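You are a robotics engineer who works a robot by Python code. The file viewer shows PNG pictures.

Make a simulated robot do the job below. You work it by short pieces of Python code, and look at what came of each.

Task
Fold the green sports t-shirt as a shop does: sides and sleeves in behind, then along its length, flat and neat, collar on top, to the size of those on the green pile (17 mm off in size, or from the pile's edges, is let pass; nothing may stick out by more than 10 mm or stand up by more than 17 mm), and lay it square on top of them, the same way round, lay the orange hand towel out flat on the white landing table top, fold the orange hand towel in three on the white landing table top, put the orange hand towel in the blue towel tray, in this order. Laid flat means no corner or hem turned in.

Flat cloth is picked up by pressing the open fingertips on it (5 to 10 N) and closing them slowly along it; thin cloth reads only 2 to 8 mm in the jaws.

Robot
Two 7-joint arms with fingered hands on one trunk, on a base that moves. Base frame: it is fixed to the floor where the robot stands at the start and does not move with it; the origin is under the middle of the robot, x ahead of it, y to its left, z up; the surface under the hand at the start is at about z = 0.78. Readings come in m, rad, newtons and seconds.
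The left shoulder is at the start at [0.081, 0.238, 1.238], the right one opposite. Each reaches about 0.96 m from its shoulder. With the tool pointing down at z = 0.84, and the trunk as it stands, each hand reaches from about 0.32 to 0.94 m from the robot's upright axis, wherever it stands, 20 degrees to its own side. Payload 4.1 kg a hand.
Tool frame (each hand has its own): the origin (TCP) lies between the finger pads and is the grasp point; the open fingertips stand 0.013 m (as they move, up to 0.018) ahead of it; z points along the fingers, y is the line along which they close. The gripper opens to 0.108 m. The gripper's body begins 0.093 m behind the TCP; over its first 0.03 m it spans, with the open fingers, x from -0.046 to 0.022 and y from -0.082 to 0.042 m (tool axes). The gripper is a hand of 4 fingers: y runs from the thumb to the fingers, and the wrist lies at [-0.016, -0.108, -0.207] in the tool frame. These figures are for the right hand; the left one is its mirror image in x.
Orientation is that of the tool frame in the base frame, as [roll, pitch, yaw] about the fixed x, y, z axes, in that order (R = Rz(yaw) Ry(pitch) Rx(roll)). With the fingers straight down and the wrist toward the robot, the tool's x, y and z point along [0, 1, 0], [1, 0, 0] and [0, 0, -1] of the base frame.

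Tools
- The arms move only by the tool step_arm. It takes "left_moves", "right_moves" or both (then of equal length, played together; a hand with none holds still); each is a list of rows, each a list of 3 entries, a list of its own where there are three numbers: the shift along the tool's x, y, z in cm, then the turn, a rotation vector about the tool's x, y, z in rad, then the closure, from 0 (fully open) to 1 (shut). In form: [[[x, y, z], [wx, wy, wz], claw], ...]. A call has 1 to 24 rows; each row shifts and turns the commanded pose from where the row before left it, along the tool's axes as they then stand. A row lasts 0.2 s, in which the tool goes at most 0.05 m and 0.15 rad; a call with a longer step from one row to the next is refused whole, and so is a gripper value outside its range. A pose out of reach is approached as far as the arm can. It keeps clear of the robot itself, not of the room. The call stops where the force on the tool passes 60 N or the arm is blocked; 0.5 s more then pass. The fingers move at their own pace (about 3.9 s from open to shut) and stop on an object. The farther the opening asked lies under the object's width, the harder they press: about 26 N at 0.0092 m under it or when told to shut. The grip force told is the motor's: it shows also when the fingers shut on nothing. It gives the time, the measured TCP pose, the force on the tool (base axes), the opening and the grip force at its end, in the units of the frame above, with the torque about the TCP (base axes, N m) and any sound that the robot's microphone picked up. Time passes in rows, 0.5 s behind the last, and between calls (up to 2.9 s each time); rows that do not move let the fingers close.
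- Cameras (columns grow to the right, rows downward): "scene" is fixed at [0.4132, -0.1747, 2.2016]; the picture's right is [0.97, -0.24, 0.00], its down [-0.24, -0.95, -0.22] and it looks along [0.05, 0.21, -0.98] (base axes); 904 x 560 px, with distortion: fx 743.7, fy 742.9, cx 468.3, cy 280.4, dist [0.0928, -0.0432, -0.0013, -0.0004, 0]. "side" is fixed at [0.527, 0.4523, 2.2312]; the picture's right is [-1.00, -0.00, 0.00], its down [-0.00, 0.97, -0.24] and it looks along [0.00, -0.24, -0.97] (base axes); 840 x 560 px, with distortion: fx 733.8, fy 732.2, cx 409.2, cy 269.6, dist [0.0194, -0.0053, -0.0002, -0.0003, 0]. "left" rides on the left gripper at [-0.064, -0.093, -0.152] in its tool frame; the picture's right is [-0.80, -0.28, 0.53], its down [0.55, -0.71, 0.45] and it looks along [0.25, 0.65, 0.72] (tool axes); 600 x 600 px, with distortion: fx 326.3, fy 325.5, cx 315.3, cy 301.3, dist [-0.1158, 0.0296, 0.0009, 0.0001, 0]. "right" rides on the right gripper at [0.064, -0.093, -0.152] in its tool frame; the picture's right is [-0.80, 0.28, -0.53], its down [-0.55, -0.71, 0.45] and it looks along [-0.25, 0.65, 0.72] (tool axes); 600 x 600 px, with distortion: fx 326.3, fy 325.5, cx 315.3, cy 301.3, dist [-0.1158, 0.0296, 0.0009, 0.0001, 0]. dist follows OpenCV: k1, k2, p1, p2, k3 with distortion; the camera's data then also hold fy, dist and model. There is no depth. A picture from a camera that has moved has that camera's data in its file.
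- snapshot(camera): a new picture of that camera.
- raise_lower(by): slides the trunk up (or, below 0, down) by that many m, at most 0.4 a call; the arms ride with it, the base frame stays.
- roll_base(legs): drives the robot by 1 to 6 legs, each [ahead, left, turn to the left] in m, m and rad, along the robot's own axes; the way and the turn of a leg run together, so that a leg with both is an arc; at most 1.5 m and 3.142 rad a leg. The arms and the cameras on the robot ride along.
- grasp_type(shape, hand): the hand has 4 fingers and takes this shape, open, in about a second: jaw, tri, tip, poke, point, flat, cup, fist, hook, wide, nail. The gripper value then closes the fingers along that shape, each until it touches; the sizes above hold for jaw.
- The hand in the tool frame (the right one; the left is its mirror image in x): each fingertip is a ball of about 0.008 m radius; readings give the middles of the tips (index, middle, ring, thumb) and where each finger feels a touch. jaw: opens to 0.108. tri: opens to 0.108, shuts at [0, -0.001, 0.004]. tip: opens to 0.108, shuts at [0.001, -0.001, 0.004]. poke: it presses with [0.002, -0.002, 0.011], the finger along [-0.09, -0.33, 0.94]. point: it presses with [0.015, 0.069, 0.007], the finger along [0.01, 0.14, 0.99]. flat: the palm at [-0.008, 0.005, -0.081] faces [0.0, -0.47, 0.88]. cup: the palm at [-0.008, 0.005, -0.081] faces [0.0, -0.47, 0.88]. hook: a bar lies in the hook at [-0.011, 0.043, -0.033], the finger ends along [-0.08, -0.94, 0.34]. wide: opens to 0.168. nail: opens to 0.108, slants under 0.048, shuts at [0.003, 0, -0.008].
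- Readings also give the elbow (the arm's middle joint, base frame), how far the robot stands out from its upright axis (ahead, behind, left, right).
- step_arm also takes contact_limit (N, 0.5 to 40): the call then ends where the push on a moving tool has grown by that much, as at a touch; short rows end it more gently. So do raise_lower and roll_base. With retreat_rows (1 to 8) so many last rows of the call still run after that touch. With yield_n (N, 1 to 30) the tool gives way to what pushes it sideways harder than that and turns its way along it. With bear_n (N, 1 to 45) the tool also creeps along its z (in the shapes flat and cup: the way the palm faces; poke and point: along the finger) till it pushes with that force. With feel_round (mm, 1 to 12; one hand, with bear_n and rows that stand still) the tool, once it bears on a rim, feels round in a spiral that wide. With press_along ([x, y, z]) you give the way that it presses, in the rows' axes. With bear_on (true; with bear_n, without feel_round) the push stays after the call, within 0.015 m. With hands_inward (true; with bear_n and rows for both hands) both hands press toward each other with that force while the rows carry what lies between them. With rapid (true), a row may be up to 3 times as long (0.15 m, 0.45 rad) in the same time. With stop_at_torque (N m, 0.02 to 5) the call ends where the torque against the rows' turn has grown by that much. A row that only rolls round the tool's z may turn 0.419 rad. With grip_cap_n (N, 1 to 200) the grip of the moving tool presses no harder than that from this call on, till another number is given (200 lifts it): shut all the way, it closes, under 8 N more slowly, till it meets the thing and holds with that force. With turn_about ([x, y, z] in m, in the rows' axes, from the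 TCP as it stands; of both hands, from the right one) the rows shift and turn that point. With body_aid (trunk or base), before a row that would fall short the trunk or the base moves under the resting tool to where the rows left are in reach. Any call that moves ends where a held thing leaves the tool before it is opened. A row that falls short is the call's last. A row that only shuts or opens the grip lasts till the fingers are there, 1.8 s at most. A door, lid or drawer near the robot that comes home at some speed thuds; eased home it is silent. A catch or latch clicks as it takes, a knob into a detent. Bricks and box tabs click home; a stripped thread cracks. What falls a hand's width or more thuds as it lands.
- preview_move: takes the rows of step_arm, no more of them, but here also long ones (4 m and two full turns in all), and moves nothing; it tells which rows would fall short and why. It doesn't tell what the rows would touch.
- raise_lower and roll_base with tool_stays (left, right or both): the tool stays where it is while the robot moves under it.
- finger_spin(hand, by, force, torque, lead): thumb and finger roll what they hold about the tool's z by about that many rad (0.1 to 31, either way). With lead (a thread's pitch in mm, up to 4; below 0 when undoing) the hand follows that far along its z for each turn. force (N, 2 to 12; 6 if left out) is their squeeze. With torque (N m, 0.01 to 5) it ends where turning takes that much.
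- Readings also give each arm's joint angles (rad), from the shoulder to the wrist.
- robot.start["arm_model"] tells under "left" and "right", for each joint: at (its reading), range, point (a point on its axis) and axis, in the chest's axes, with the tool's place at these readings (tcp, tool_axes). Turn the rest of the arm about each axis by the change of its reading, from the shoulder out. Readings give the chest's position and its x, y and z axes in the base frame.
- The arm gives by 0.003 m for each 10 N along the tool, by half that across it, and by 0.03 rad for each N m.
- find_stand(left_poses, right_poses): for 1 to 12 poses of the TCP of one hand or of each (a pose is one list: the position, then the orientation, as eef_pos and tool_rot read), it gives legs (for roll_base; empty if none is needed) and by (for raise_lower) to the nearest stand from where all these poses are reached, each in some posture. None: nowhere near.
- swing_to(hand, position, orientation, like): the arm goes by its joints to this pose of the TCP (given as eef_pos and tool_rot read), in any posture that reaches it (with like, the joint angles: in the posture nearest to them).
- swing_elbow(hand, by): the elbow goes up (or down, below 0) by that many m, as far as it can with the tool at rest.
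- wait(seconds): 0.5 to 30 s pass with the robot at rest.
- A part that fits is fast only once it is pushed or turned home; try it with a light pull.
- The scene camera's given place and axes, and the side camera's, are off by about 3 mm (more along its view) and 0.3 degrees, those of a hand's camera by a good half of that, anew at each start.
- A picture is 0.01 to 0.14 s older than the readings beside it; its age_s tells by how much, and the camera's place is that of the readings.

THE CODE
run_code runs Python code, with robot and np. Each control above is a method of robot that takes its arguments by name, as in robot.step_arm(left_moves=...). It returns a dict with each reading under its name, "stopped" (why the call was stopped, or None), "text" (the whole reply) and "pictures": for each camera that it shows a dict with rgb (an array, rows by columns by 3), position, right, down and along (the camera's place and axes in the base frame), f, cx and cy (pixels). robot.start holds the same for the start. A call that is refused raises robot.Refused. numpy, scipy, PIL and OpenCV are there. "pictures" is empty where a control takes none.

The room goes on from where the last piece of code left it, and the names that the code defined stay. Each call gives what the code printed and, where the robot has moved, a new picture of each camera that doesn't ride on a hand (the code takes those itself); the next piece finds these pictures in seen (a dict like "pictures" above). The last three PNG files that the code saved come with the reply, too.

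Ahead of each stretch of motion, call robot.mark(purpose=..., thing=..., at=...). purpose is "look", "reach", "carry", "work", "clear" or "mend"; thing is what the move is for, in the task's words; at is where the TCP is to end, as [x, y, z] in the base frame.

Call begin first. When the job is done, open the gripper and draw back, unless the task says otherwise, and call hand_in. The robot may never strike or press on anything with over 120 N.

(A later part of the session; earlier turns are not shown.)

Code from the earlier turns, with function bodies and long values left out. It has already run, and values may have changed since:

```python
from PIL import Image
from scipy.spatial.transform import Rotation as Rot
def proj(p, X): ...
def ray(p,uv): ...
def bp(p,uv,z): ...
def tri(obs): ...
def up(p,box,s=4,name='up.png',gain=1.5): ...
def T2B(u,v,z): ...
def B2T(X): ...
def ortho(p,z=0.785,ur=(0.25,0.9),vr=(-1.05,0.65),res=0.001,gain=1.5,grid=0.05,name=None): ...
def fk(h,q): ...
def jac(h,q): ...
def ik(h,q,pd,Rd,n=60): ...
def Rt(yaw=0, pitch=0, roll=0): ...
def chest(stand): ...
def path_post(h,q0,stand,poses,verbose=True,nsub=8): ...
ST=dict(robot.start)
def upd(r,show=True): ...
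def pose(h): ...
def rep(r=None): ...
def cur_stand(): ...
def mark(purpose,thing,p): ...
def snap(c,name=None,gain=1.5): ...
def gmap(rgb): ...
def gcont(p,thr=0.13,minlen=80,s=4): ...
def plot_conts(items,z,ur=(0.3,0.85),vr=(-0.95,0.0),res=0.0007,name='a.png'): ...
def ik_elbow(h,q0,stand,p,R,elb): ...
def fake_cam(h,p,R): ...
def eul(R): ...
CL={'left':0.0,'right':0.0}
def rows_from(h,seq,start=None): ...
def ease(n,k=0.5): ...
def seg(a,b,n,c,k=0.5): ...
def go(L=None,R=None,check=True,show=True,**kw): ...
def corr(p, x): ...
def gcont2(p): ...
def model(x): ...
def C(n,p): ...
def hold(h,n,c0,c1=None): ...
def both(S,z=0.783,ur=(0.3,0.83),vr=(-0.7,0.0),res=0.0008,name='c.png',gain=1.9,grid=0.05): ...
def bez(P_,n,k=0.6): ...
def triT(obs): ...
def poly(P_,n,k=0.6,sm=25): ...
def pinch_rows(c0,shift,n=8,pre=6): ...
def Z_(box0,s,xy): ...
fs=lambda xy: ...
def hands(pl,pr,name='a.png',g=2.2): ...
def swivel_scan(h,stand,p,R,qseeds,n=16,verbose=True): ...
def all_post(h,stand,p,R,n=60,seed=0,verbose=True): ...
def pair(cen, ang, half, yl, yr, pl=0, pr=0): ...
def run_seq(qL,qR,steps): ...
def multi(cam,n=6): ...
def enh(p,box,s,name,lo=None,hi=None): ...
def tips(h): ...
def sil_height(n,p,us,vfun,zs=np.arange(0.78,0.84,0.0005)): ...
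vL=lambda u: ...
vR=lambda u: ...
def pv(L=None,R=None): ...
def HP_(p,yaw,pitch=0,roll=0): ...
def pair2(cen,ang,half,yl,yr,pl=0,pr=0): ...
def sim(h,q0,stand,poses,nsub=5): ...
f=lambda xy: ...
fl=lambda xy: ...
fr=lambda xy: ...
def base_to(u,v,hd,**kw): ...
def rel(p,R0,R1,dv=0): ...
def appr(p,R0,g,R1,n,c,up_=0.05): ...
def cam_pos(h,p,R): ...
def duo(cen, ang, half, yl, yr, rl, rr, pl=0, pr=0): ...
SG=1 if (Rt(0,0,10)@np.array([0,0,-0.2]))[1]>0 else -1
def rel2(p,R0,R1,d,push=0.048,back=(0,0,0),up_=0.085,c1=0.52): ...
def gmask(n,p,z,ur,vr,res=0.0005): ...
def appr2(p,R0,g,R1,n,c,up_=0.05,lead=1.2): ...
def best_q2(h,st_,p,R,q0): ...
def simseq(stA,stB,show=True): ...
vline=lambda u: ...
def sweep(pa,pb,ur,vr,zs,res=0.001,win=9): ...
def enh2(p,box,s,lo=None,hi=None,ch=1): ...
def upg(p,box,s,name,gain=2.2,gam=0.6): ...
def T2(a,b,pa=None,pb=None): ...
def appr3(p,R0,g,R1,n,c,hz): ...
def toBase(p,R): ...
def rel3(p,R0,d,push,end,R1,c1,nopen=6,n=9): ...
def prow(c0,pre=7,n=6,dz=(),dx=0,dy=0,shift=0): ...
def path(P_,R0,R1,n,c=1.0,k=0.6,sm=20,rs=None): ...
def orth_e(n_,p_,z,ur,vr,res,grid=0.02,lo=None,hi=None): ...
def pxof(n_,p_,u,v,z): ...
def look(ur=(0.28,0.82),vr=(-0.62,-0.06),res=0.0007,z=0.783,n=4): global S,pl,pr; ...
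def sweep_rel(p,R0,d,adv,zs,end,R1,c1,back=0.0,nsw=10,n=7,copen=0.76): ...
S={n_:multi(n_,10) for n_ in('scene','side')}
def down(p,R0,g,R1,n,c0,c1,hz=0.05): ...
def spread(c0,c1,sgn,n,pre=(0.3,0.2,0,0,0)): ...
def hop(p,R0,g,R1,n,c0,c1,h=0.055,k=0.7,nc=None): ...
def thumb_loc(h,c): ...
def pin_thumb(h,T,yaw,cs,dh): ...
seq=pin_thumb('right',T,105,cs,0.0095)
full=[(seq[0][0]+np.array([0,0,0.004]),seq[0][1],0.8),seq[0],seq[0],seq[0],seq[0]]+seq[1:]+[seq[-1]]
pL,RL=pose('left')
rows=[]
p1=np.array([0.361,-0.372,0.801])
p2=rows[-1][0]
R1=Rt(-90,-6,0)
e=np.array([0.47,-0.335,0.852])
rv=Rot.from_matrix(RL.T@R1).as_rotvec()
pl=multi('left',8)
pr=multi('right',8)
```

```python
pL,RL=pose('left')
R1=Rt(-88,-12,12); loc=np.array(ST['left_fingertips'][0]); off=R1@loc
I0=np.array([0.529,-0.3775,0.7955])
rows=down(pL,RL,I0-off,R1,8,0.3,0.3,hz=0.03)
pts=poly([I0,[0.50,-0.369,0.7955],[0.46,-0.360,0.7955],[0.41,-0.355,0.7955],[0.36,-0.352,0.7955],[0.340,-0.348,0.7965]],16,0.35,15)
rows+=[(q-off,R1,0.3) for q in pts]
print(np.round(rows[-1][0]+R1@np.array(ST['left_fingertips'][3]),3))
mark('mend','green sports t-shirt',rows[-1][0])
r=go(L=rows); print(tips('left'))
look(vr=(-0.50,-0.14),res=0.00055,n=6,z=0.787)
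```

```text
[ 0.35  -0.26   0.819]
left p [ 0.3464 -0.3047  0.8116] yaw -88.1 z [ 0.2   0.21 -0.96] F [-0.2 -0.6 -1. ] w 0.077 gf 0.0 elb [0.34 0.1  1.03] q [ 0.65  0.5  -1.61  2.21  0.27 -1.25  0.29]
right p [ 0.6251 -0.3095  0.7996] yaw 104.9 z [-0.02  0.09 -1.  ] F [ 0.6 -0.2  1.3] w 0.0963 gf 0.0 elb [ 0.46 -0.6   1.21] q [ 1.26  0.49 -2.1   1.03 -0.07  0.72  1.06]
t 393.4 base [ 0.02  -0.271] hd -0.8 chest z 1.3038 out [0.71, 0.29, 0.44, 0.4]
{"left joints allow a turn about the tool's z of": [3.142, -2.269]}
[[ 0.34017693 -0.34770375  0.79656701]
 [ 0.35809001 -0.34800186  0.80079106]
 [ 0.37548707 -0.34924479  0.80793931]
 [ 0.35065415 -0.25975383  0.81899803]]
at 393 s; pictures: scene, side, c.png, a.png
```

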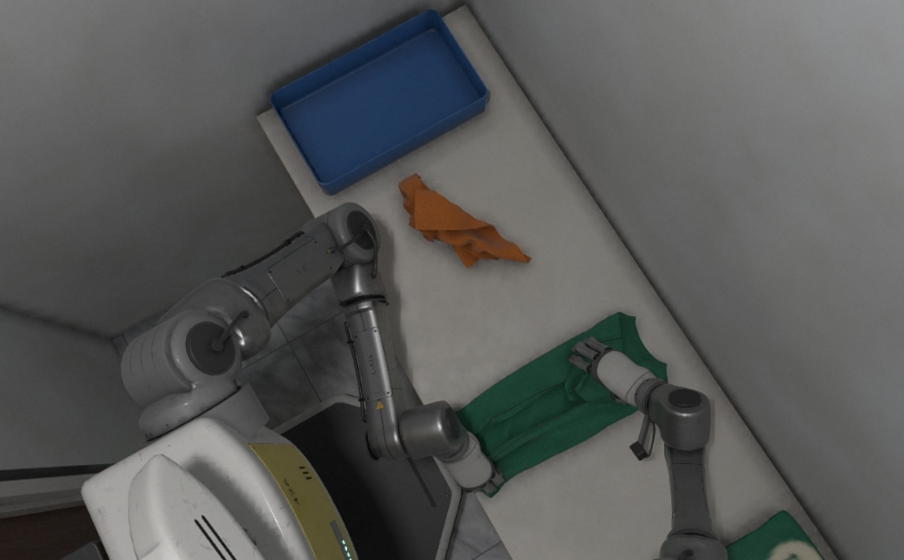

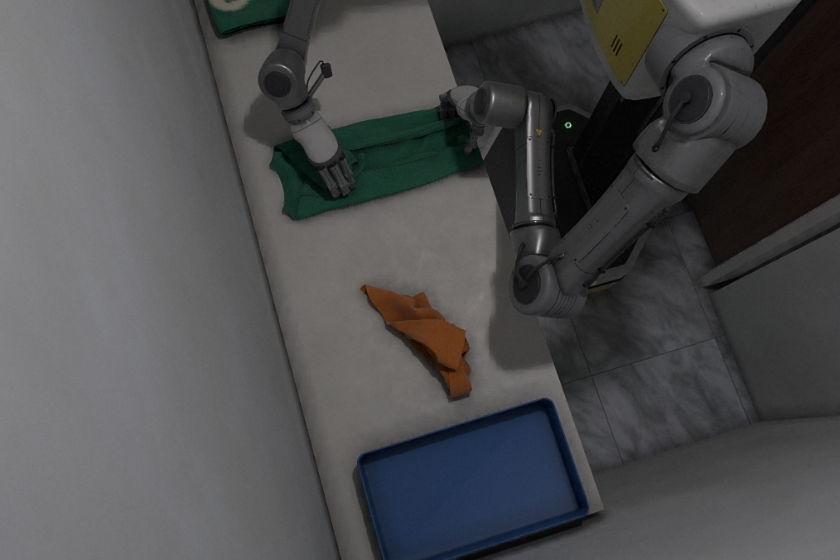

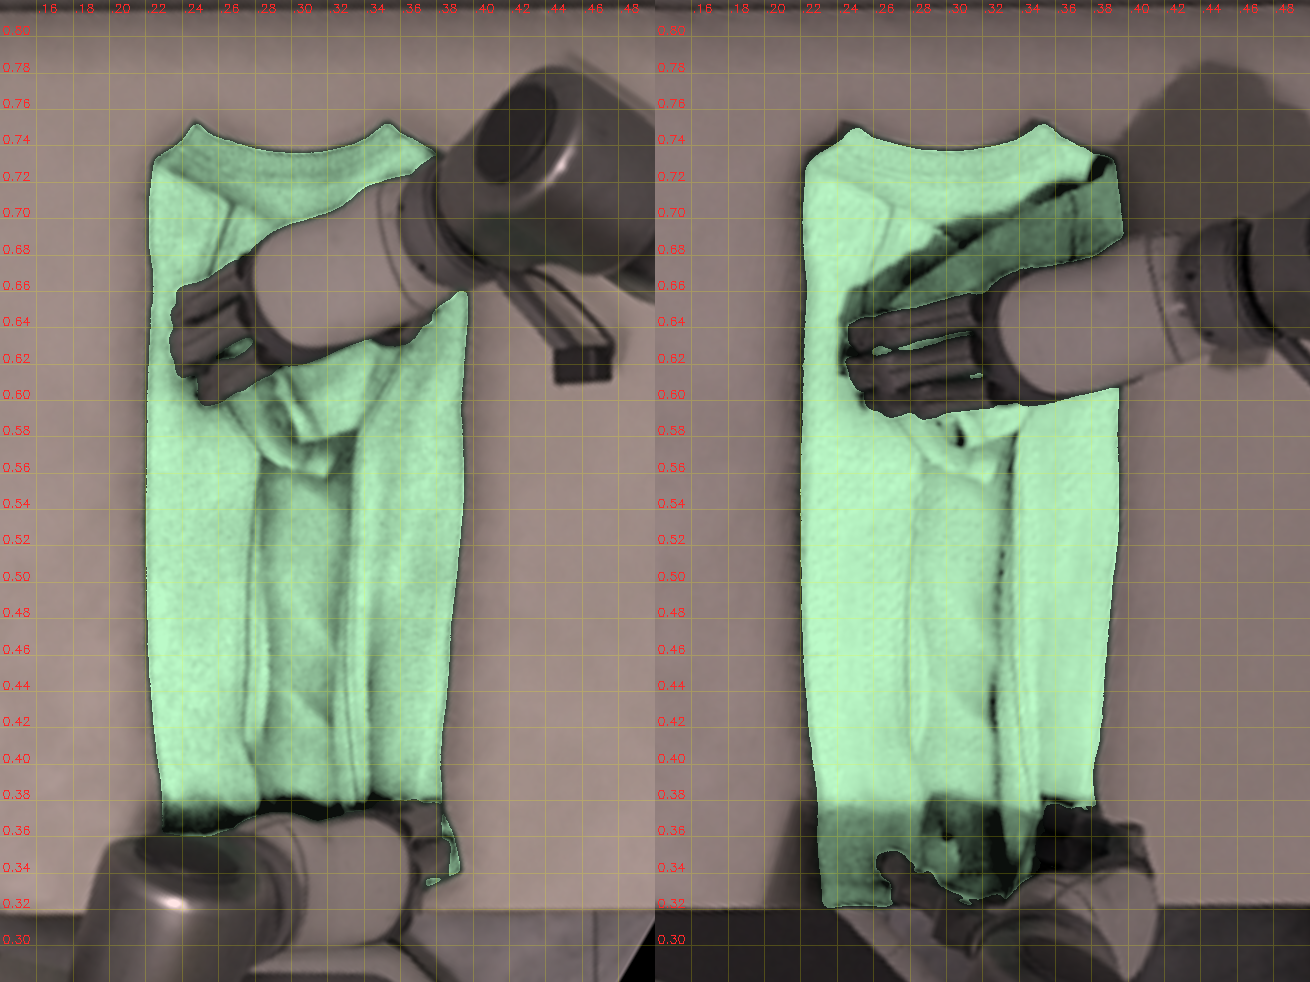

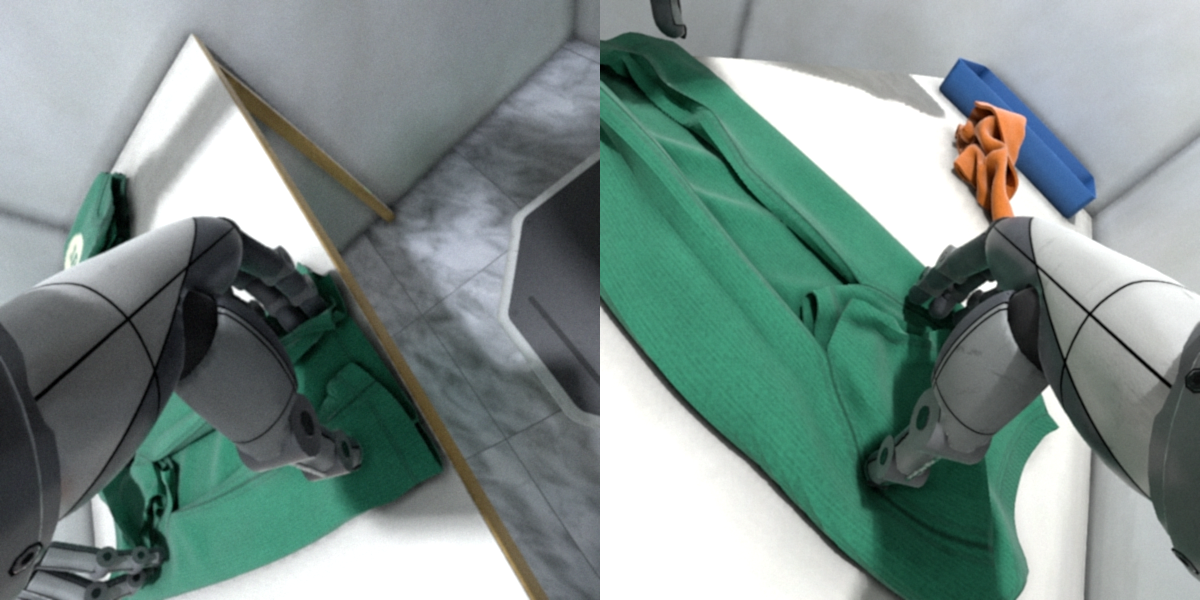

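```python
pL,RL=pose('left'); pR,RR=pose('right')
I=tips('left')[0]; off=I-pL
pts=poly([I,[0.338,-0.337,0.801],[0.338,-0.315,0.8035],[0.340,-0.298,0.808],[0.35,-0.285,0.835]],9,0.3,20)
rowsL=[(q-off,RL,0.3) for q in pts]
r_hold=[(pR,RR,0.1)]*6
eL=np.array([0.43,-0.17,0.90]); eR=np.array([0.46,-0.46,0.90]); n=15
R1L=Rt(-20,0,0); R1R=Rt(20,0,0)
p1=rowsL[-1][0]; rv=Rot.from_matrix(RL.T@R1L).as_rotvec()
for i,(q,s) in enumerate(zip(bez([p1,p1+[0.01,0.015,0.04],eL+[-0.03,-0.03,0],eL],n,0.4),ease(n,0.5))): rowsL.append((q,RL@Rot.from_rotvec(rv*s).as_matrix(),min(0.72,0.3+0.04*(i+1))))
rv=Rot.from_matrix(RR.T@R1R).as_rotvec(); rowsR=list(r_hold); m=24-6
for i,(q,s) in enumerate(zip(bez([pR,pR+[0,0,0.09],eR+[0.06,0.03,0],eR],m,0.7),np.clip((ease(m,0.4)-0.05)/0.95,0,1))): rowsR.append((q,RR@Rot.from_rotvec(rv*s).as_matrix(),min(0.72,0.1+0.045*max(0,i-1))))
mark('mend','green sports t-shirt',eL)
r=go(L=rowsL,R=rowsR)
look(vr=(-0.50,-0.14),res=0.00055,n=6,z=0.787)
```

```text
left p [ 0.4306 -0.17    0.8996] yaw -20.1 z [-0.  0. -1.] F [-1.7 -3.  -0.5] w 0.0304 gf 0.0 elb [0.23 0.19 1.03] q [ 0.33  0.74 -1.16  2.44  0.01 -1.5   1.08]
right p [ 0.4603 -0.4607  0.8984] yaw 20.1 z [ 0.  0. -1.] F [ 0.6 -0.2 -2.3] w 0.0308 gf 0.1 elb [ 0.34 -0.81  1.27] q [ 1.14  1.15 -2.07  2.37 -0.09 -1.    1.84]
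t 398.8 base [ 0.02  -0.271] hd -0.8 chest z 1.3047 out [0.51, 0.29, 0.54, 0.61]
{"left joints allow a turn about the tool's z of": [5.411, -1.222], "right joints allow a turn about the tool's z of": [1.396, -5.934]}
at 399 s; pictures: scene, side, c.png, a.png
```

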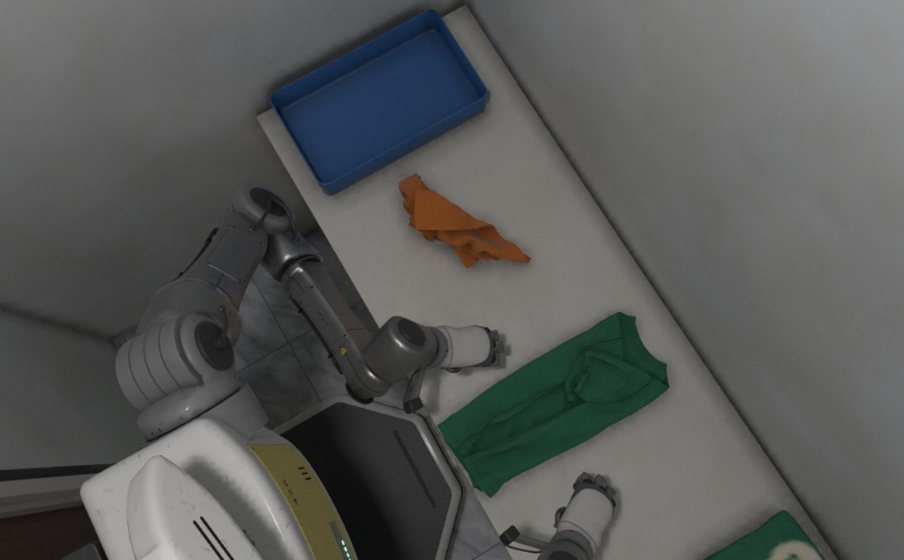

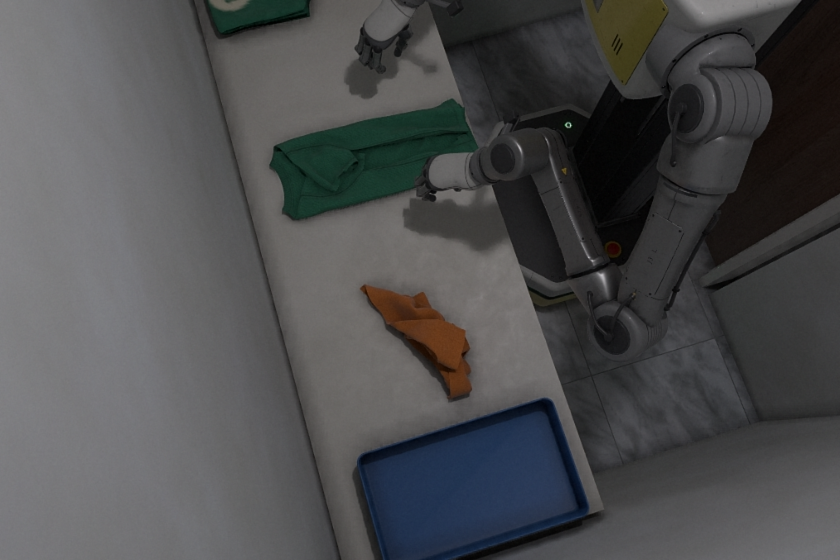

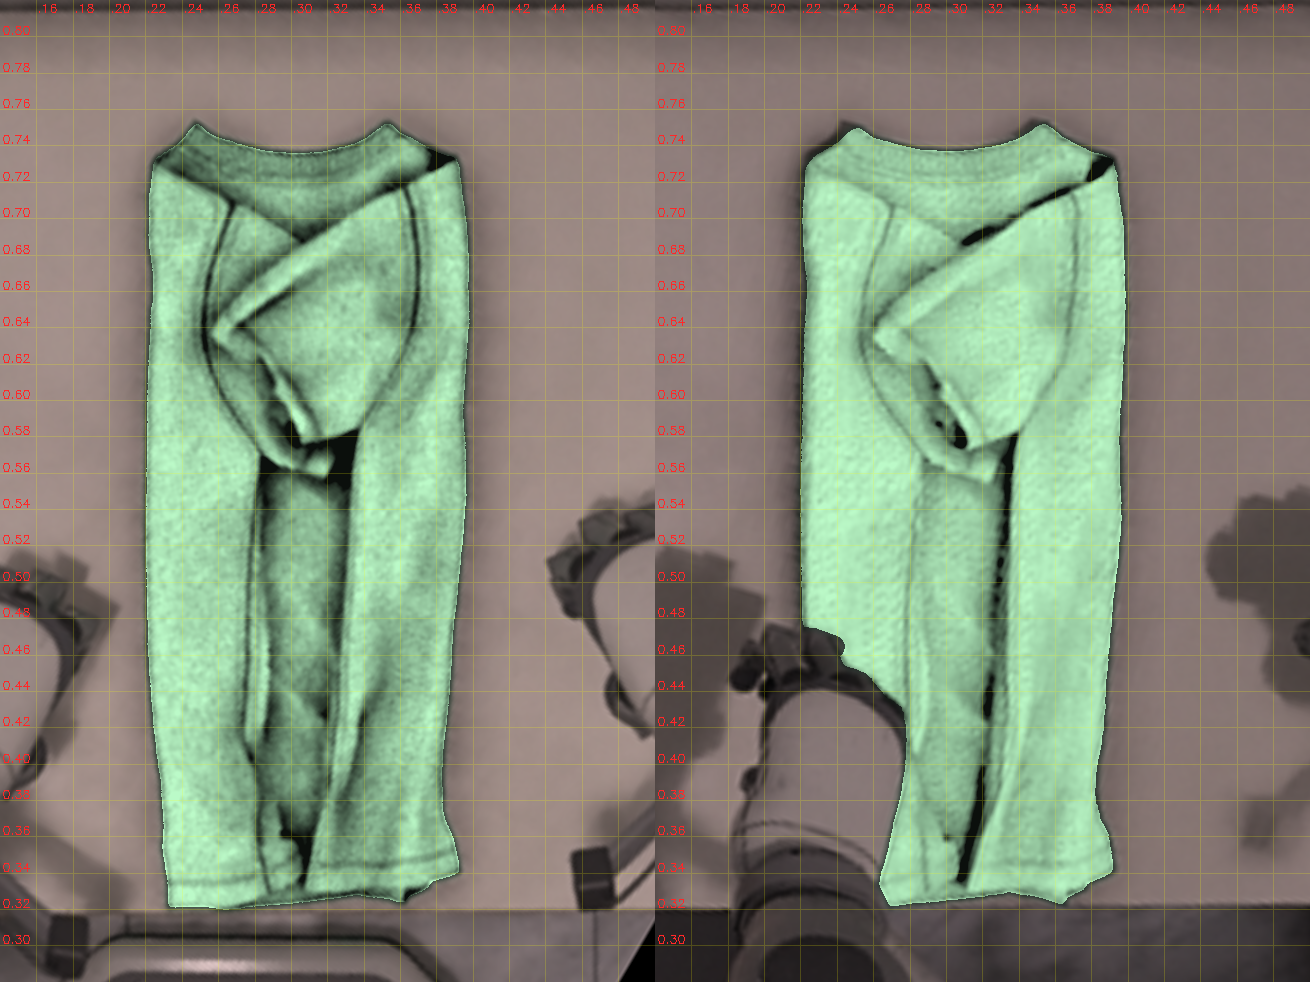

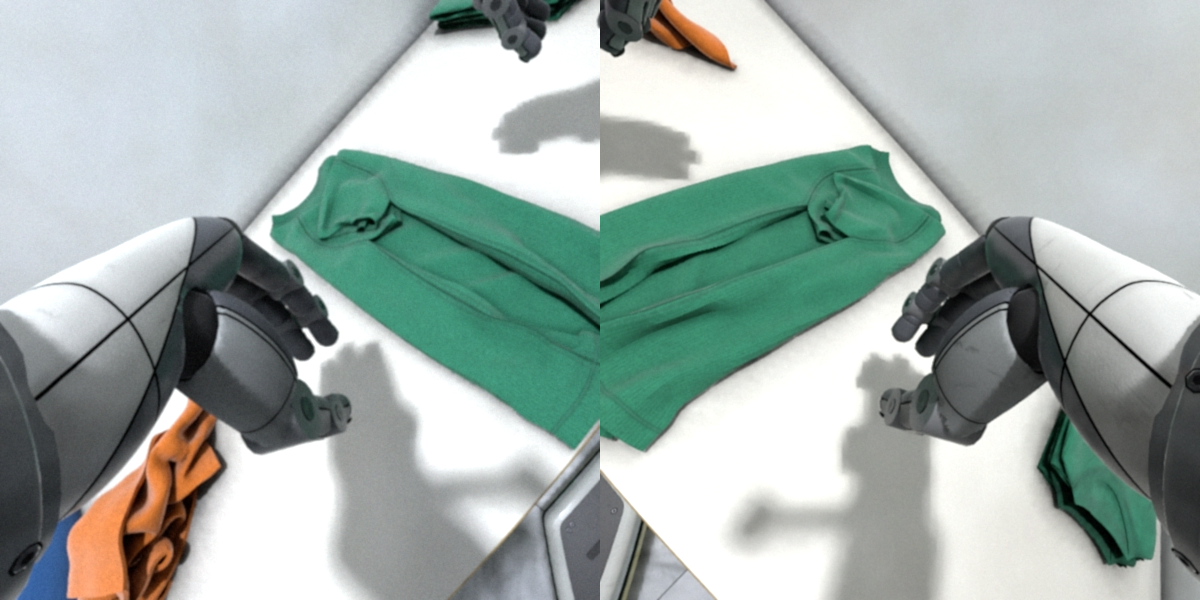

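```python
mark('reach','green sports t-shirt',[0.355,-0.31,0.80])
r=base_to(-0.036,-0.308,0.0)
r=upd(robot.raise_lower(by=0.08))
print(SG)
(gL,RLg),(gR,RRg)=duo([0.356,-0.311,0.806],5,0.0585,-12,6,8,8,2,2)
print(gL,gR,np.round(RLg[:,2],2),np.round(RRg[:,2],2),np.linalg.norm(cam_pos('left',gL,RLg)-cam_pos('right',gR,RRg)))
pL,RL=pose('left'); pR,RR=pose('right')
rowsL=down(pL,RL,gL,RLg,12,0.72,0.685,hz=0.05); rowsR=down(pR,RR,gR,RRg,12,0.72,0.685,hz=0.05)
arc=[(0.04,0.055),(0.115,0.12),(0.175,0.14),(0.245,0.095),(0.305,0.025)]
print(pv([(a,b) for a,b,c in rowsL]+[(gL+[a,0,b],RLg) for a,b in arc],[(a,b) for a,b,c in rowsR]+[(gR+[a,0,b],RRg) for a,b in arc]))
for h,g,R_ in(('left',gL,RLg),('right',gR,RRg)): print(np.round(g+np.array(ST[h+'_fingertips'])@R_.T,3))
```

```text
left p [ 0.3722 -0.2008  0.8995] yaw -19.4 z [-0.  0. -1.] F [-3.2 -0.6 -1.4] w 0.0304 gf 0.1 elb [0.17 0.16 1.03] q [ 0.33  0.74 -1.16  2.44  0.01 -1.5   1.08]
right p [ 0.4062 -0.4912  0.8982] yaw 20.9 z [ 0.  0. -1.] F [-0.6 -0.  -1.6] w 0.0308 gf 0.0 elb [ 0.29 -0.84  1.27] q [ 1.14  1.15 -2.07  2.37 -0.09 -1.    1.84]
t 400.4 base [-0.035 -0.308] hd -0.2 chest z 1.3047 out [0.51, 0.29, 0.54, 0.61]
left p [ 0.3724 -0.201   0.9792] yaw -19.4 z [-0.  0. -1.] F [-1.  -3.1 -0.3] w 0.0304 gf 0.0 elb [0.17 0.16 1.1 ] q [ 0.33  0.74 -1.16  2.44  0.01 -1.5   1.08]
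right p [ 0.4069 -0.4907  0.978 ] yaw 20.9 z [ 0.  0. -1.] F [ 1.2 -0.5 -0.3] w 0.0308 gf 0.0 elb [ 0.29 -0.84  1.35] q [ 1.14  1.15 -2.07  2.37 -0.09 -1.    1.84]
t 401.9 base [-0.035 -0.308] hd -0.2 chest z 1.3845 out [0.51, 0.29, 0.54, 0.61]
-1
[ 0.35090139 -0.25272261  0.806     ] [ 0.36109861 -0.36927739  0.806     ] [ 0.02 -0.14 -0.99] [ 0.01  0.14 -0.99] 0.06454461850390594
every row is in reach
[[ 0.372 -0.265  0.804]
 [ 0.375 -0.246  0.801]
 [ 0.377 -0.228  0.804]
 [ 0.328 -0.249  0.801]]
[[ 0.381 -0.356  0.804]
 [ 0.385 -0.374  0.802]
 [ 0.389 -0.391  0.803]
 [ 0.339 -0.374  0.802]]
at 402 s; pictures: scene, side
```

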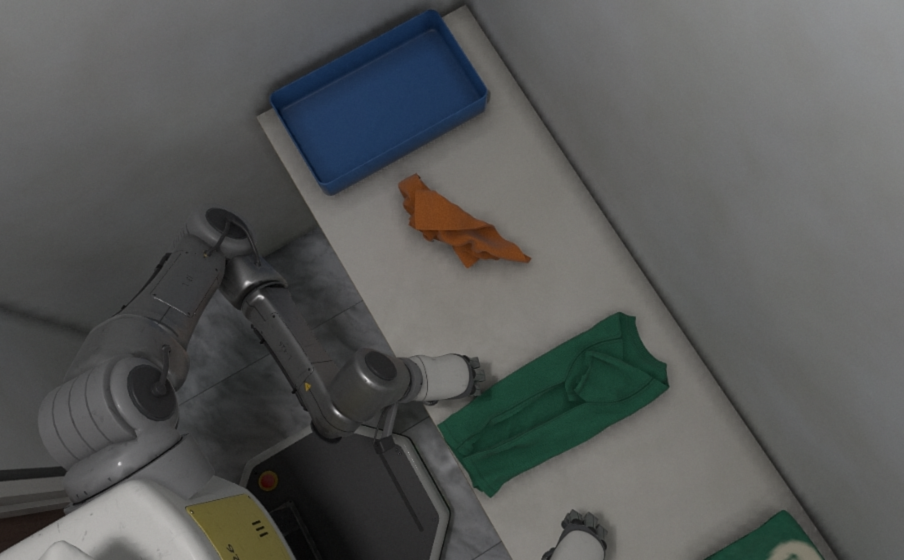

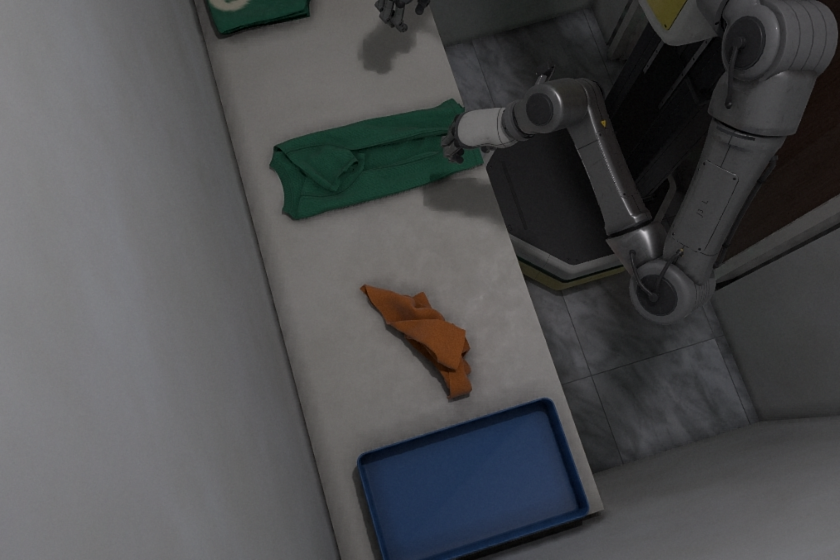

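```python
gR=gR+np.array([0,0.003,0]); gL=gL+np.array([0,0.0,0])
rowsL=down(pL,RL,gL,RLg,13,0.72,0.685,hz=0.05); rowsR=down(pR,RR,gR,RRg,13,0.72,0.685,hz=0.05)
mark('reach','green sports t-shirt',gR)
r=go(L=rowsL,R=rowsR); print(tips('left'),tips('right'))
pl=multi('left',5); pr=multi('right',5)
Image.fromarray(np.hstack([upg(pl,(250,270,500,500),3,None,gain=2.4,gam=0.6),upg(pr,(100,270,350,500),3,None,gain=2.4,gam=0.6)])).save('a.png')
Image.fromarray(np.hstack([orth_e(n_,p_,0.791,(0.30,0.42),(-0.41,-0.21),0.00025,grid=0.01) for n_,p_ in(('left',pl),('right',pr))])).save('b.png')
```

```text
left p [ 0.3503 -0.2521  0.8061] yaw -7.0 z [ 0.02 -0.14 -0.99] F [-2.1 -2.3  1.6] w 0.0339 gf 0.0 elb [0.08 0.1  1.04] q [ 0.09  0.53 -1.22  1.91 -0.38 -1.08  1.38]
right p [ 0.3606 -0.3659  0.8059] yaw 11.3 z [ 0.    0.14 -0.99] F [ 0.5 -1.2 -0.5] w 0.0339 gf 0.0 elb [ 0.3  -0.73  1.16] q [ 0.78  0.65 -2.    1.92 -0.29 -1.15  2.15]
t 404.9 base [-0.035 -0.308] hd -0.2 chest z 1.3849 out [0.47, 0.29, 0.48, 0.5]
{"left joints allow a turn about the tool's z of": [4.712, -0.698], "right joints allow a turn about the tool's z of": [1.047, -6.109]}
[[ 0.37319148 -0.26396631  0.80396129]
 [ 0.37646513 -0.24632029  0.80140767]
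 [ 0.37859276 -0.22770933  0.80324217]
 [ 0.32538804 -0.24818658  0.80237054]] [[ 0.38237782 -0.35196953  0.8039152 ]
 [ 0.38653598 -0.37032991  0.80131403]
 [ 0.39024544 -0.38762422  0.80290358]
 [ 0.33681991 -0.37182847  0.80203924]]
at 405 s; pictures: scene, side, a.png, b.png
```

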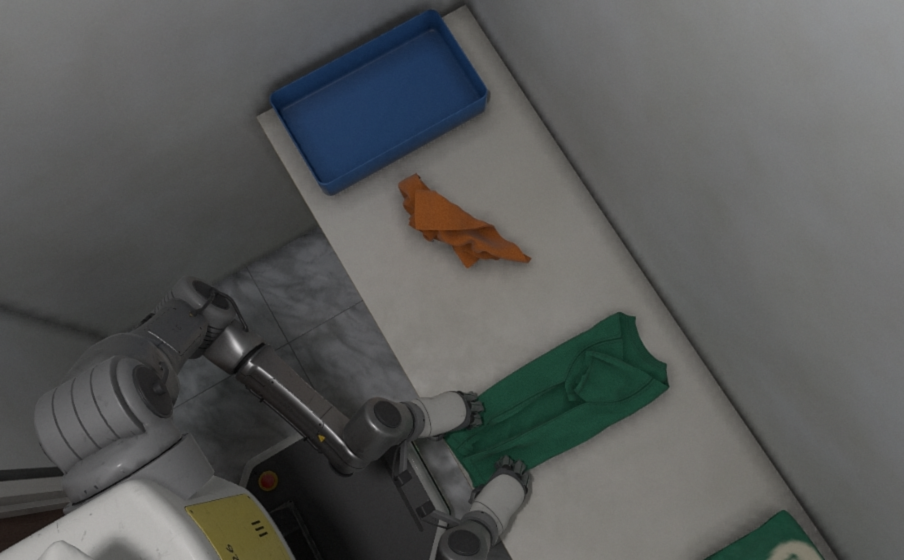

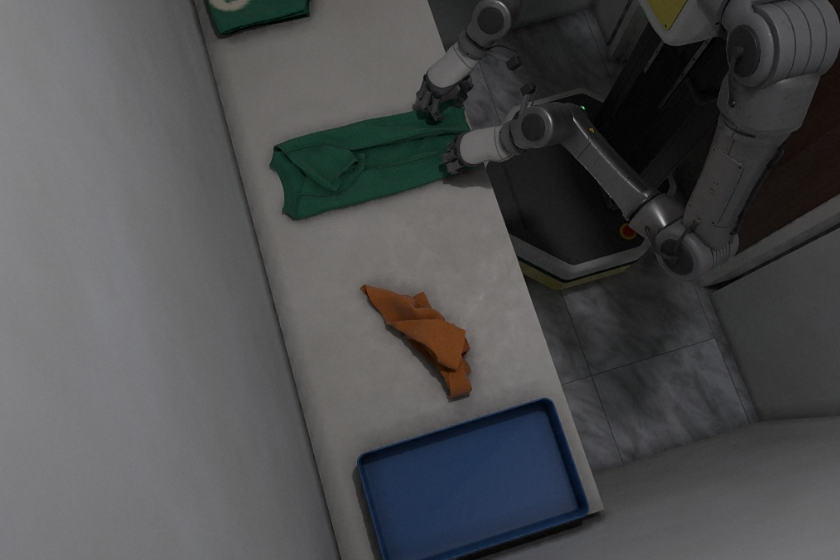

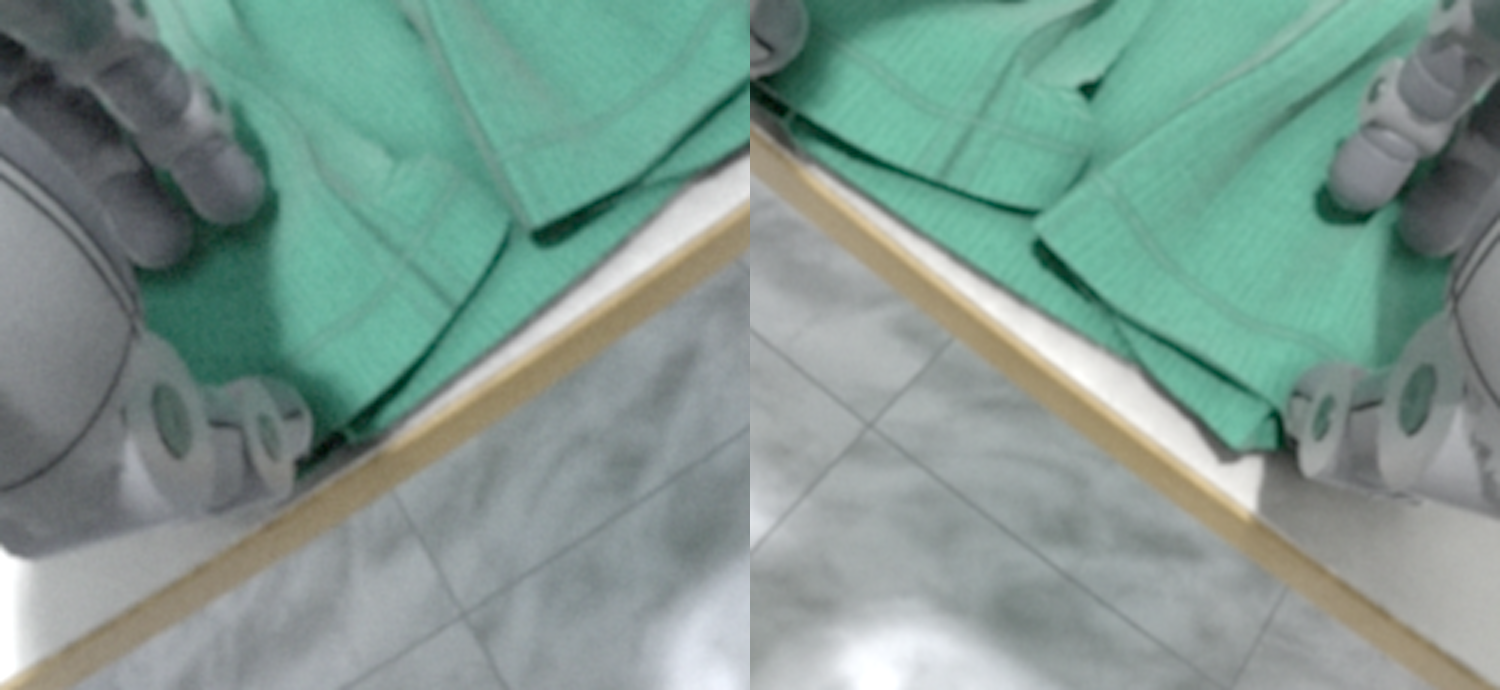

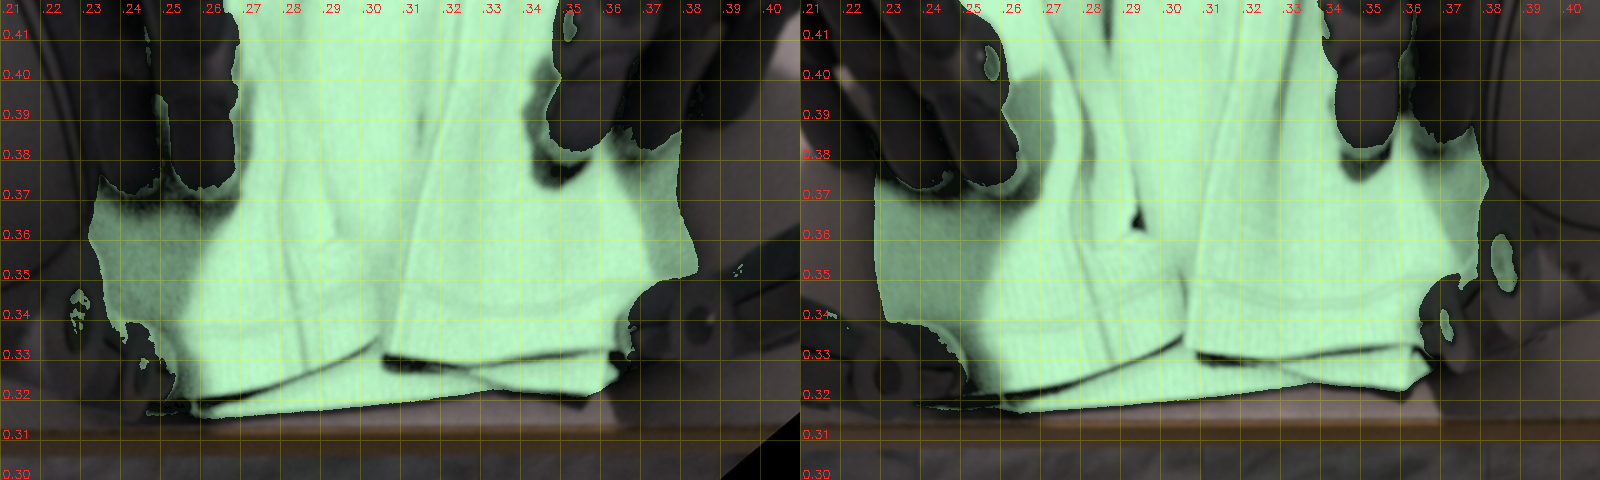

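```python
mark('work','green sports t-shirt',[0.363,-0.365,0.795])
r=upd(robot.step_arm(left_moves=prow(0.685,pre=6,n=8,dz=(0.45,0.4),dy=0.2,dx=0.1),right_moves=prow(0.685,pre=6,n=8,dz=(0.45,0.4),dy=0.35,dx=0.0),bear_n=7)); CL['left']=CL['right']=1.0
print(tips('left'),tips('right'))
look(vr=(-0.50,-0.14),res=0.00055,n=4,z=0.787)
Image.fromarray(np.hstack([upg(pl,(250,270,500,500),3,None,gain=2.4,gam=0.6),upg(pr,(100,270,350,500),3,None,gain=2.4,gam=0.6)])).save('a.png')
```

```text
left p [ 0.3537 -0.2536  0.7935] yaw -7.0 z [ 0.02 -0.14 -0.99] F [ 0.3 -1.1  7.2] w 0.007 gf 25.7 elb [0.08 0.09 1.04] q [ 0.08  0.51 -1.22  1.86 -0.39 -1.04  1.38]
right p [ 0.3651 -0.3625  0.7953] yaw 11.3 z [ 0.01  0.14 -0.99] F [ 1.8 -1.1  7.3] w 0.0105 gf 26.0 elb [ 0.29 -0.72  1.16] q [ 0.76  0.64 -1.99  1.87 -0.3  -1.12  2.14]
t 409.8 base [-0.035 -0.308] hd -0.2 chest z 1.3849 out [0.46, 0.29, 0.47, 0.5]
{'left_mean force': [-0.54, -1.3, 5.76], 'right_mean force': [1.27, -0.73, 6.68], "left joints allow a turn about the tool's z of": [4.887, -0.698], "right joints allow a turn about the tool's z of": [0.873, -6.109]}
[[ 0.36343877 -0.26685348  0.79147448]
 [ 0.36411219 -0.24534544  0.79013271]
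 [ 0.3640176  -0.22705556  0.79054692]
 [ 0.35194967 -0.25587088  0.7946921 ]] [[ 0.37583131 -0.3521056   0.7924483 ]
 [ 0.37929742 -0.36883781  0.7919293 ]
 [ 0.37943188 -0.38623582  0.79128032]
 [ 0.36047828 -0.36164257  0.79537585]]
at 410 s; pictures: scene, side, c.png, a.png
```

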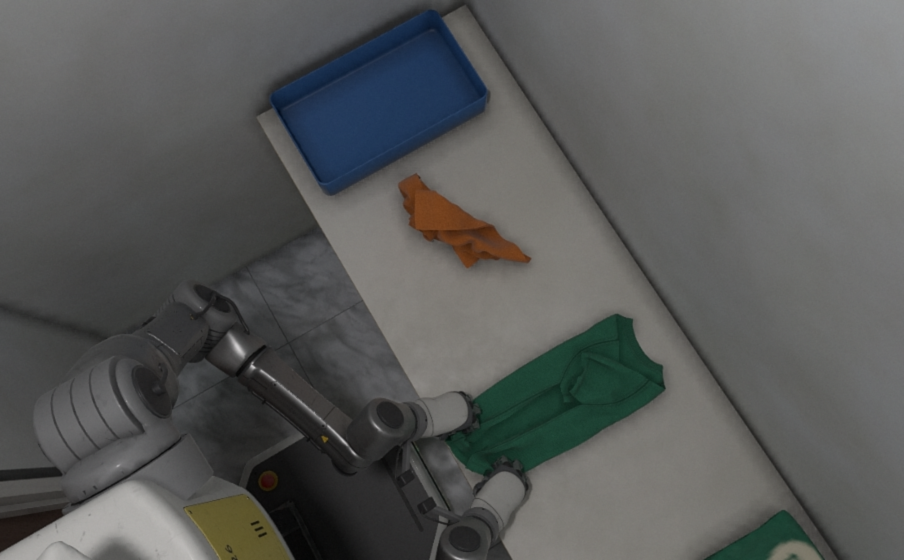

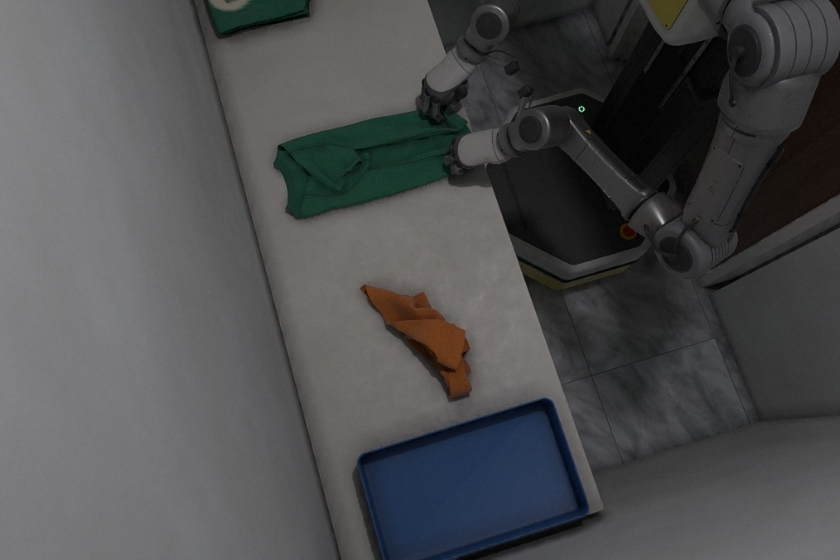

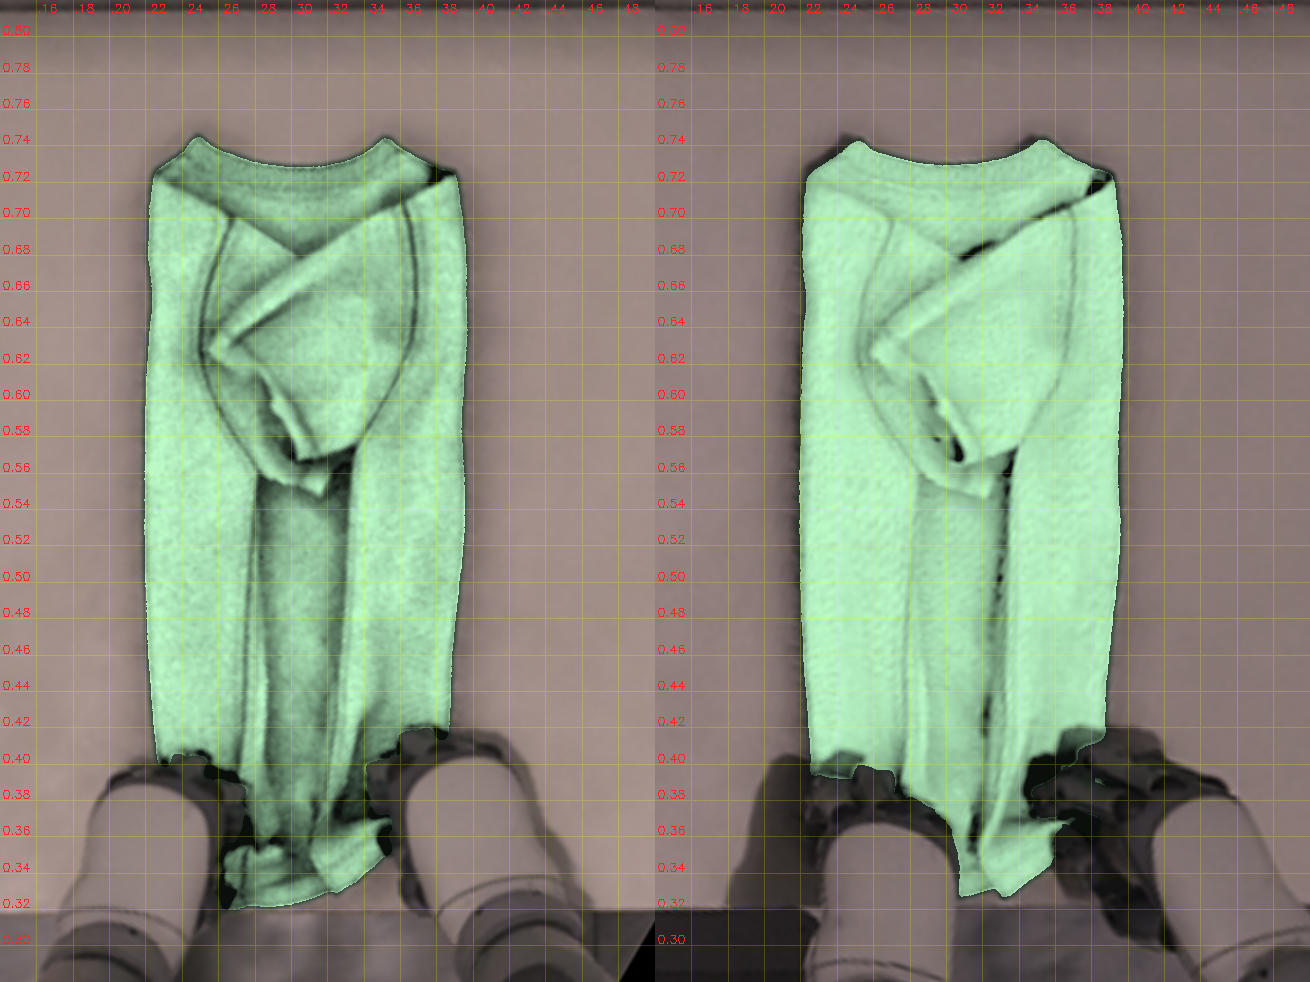

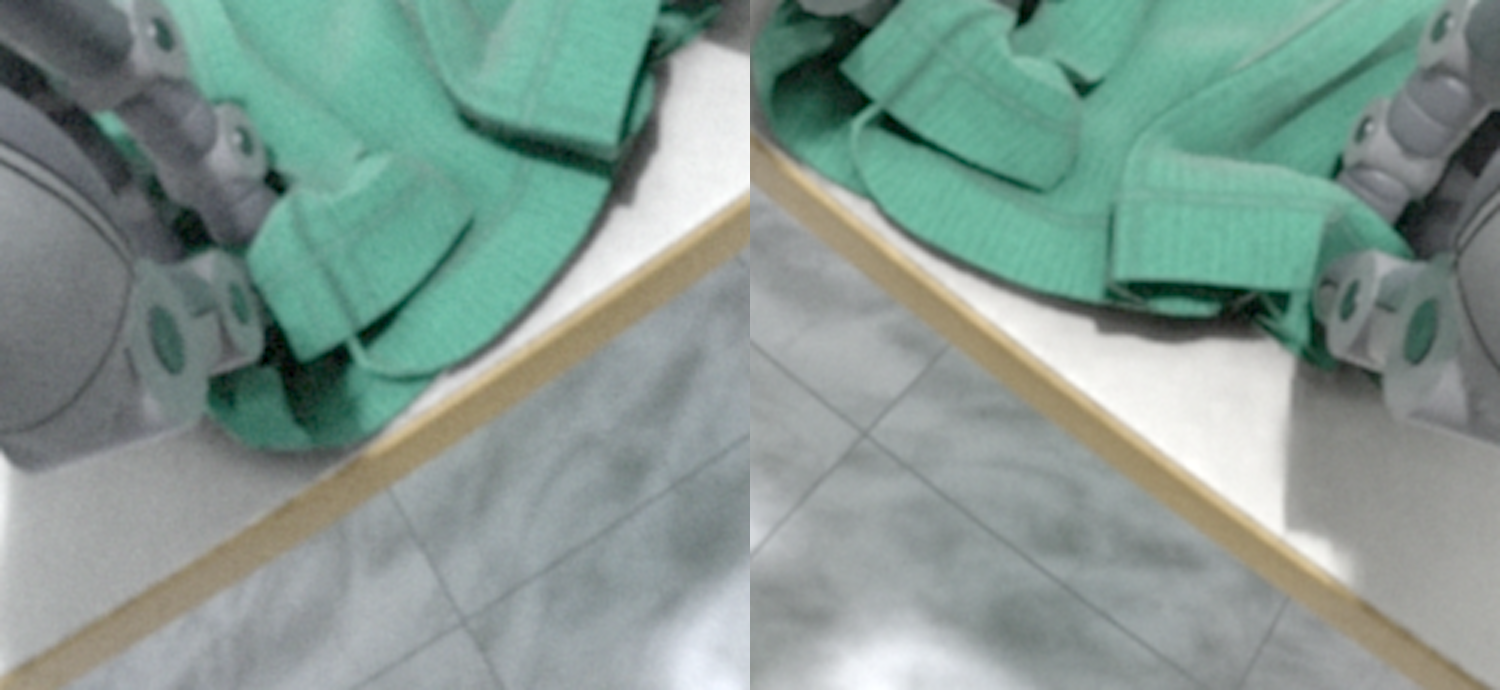

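```python
pL,RL=pose('left'); pR,RR=pose('right')
gL=np.array([0.668,-0.2505,0.832]); gR=np.array([0.660,-0.3655,0.832])
def arcpath(p,g,R_,n):
    d=g-p; pts=[p]+[np.array([p[0]+d[0]*a,p[1]+d[1]*min(1,a*2),z]) for a,z in((0.035,0.825),(0.16,0.868),(0.37,0.925),(0.55,0.946),(0.77,0.902))]+[g]
    return path(pts,R_,R_,n,1.0,k=0.55,sm=22)
rowsL=arcpath(pL,gL,RL,24); rowsR=arcpath(pR,gR,RR,24)
print(np.round([a[0] for a in rowsL[::2]],3))
mark('work','green sports t-shirt',gR)
r=go(L=rowsL,R=rowsR)
look(ur=(0.42,0.82),vr=(-0.48,-0.14),res=0.00048,n=5,z=0.795)
```

```text
[[ 0.357 -0.254  0.802]
 [ 0.366 -0.253  0.823]
 [ 0.385 -0.253  0.847]
 [ 0.411 -0.252  0.873]
 [ 0.442 -0.252  0.901]
 [ 0.478 -0.251  0.927]
 [ 0.521 -0.251  0.941]
 [ 0.561 -0.251  0.924]
 [ 0.596 -0.25   0.9  ]
 [ 0.623 -0.25   0.876]
 [ 0.645 -0.25   0.854]
 [ 0.662 -0.25   0.838]]
left p [ 0.6681 -0.2507  0.8273] yaw -7.0 z [ 0.02 -0.14 -0.99] F [-1.9 -1.   1.1] w 0.0014 gf 26.3 elb [0.29 0.01 1.1 ] q [ 0.65  0.34 -1.03  1.21  0.22 -0.78  1.08]
right p [ 0.6592 -0.3679  0.8272] yaw 11.0 z [ 0.01  0.14 -0.99] F [-0.5 -0.3 -0.1] w 0.008 gf 25.5 elb [ 0.38 -0.65  1.22] q [ 1.04  0.52 -1.83  1.24  0.21 -0.52  1.87]
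t 415.2 base [-0.035 -0.308] hd -0.2 chest z 1.3853 out [0.76, 0.29, 0.4, 0.43]
{"left joints allow a turn about the tool's z of": [0.698, -0.698], "right joints allow a turn about the tool's z of": [0.873, -1.222]}
at 415 s; pictures: scene, side, c.png, a.png
```

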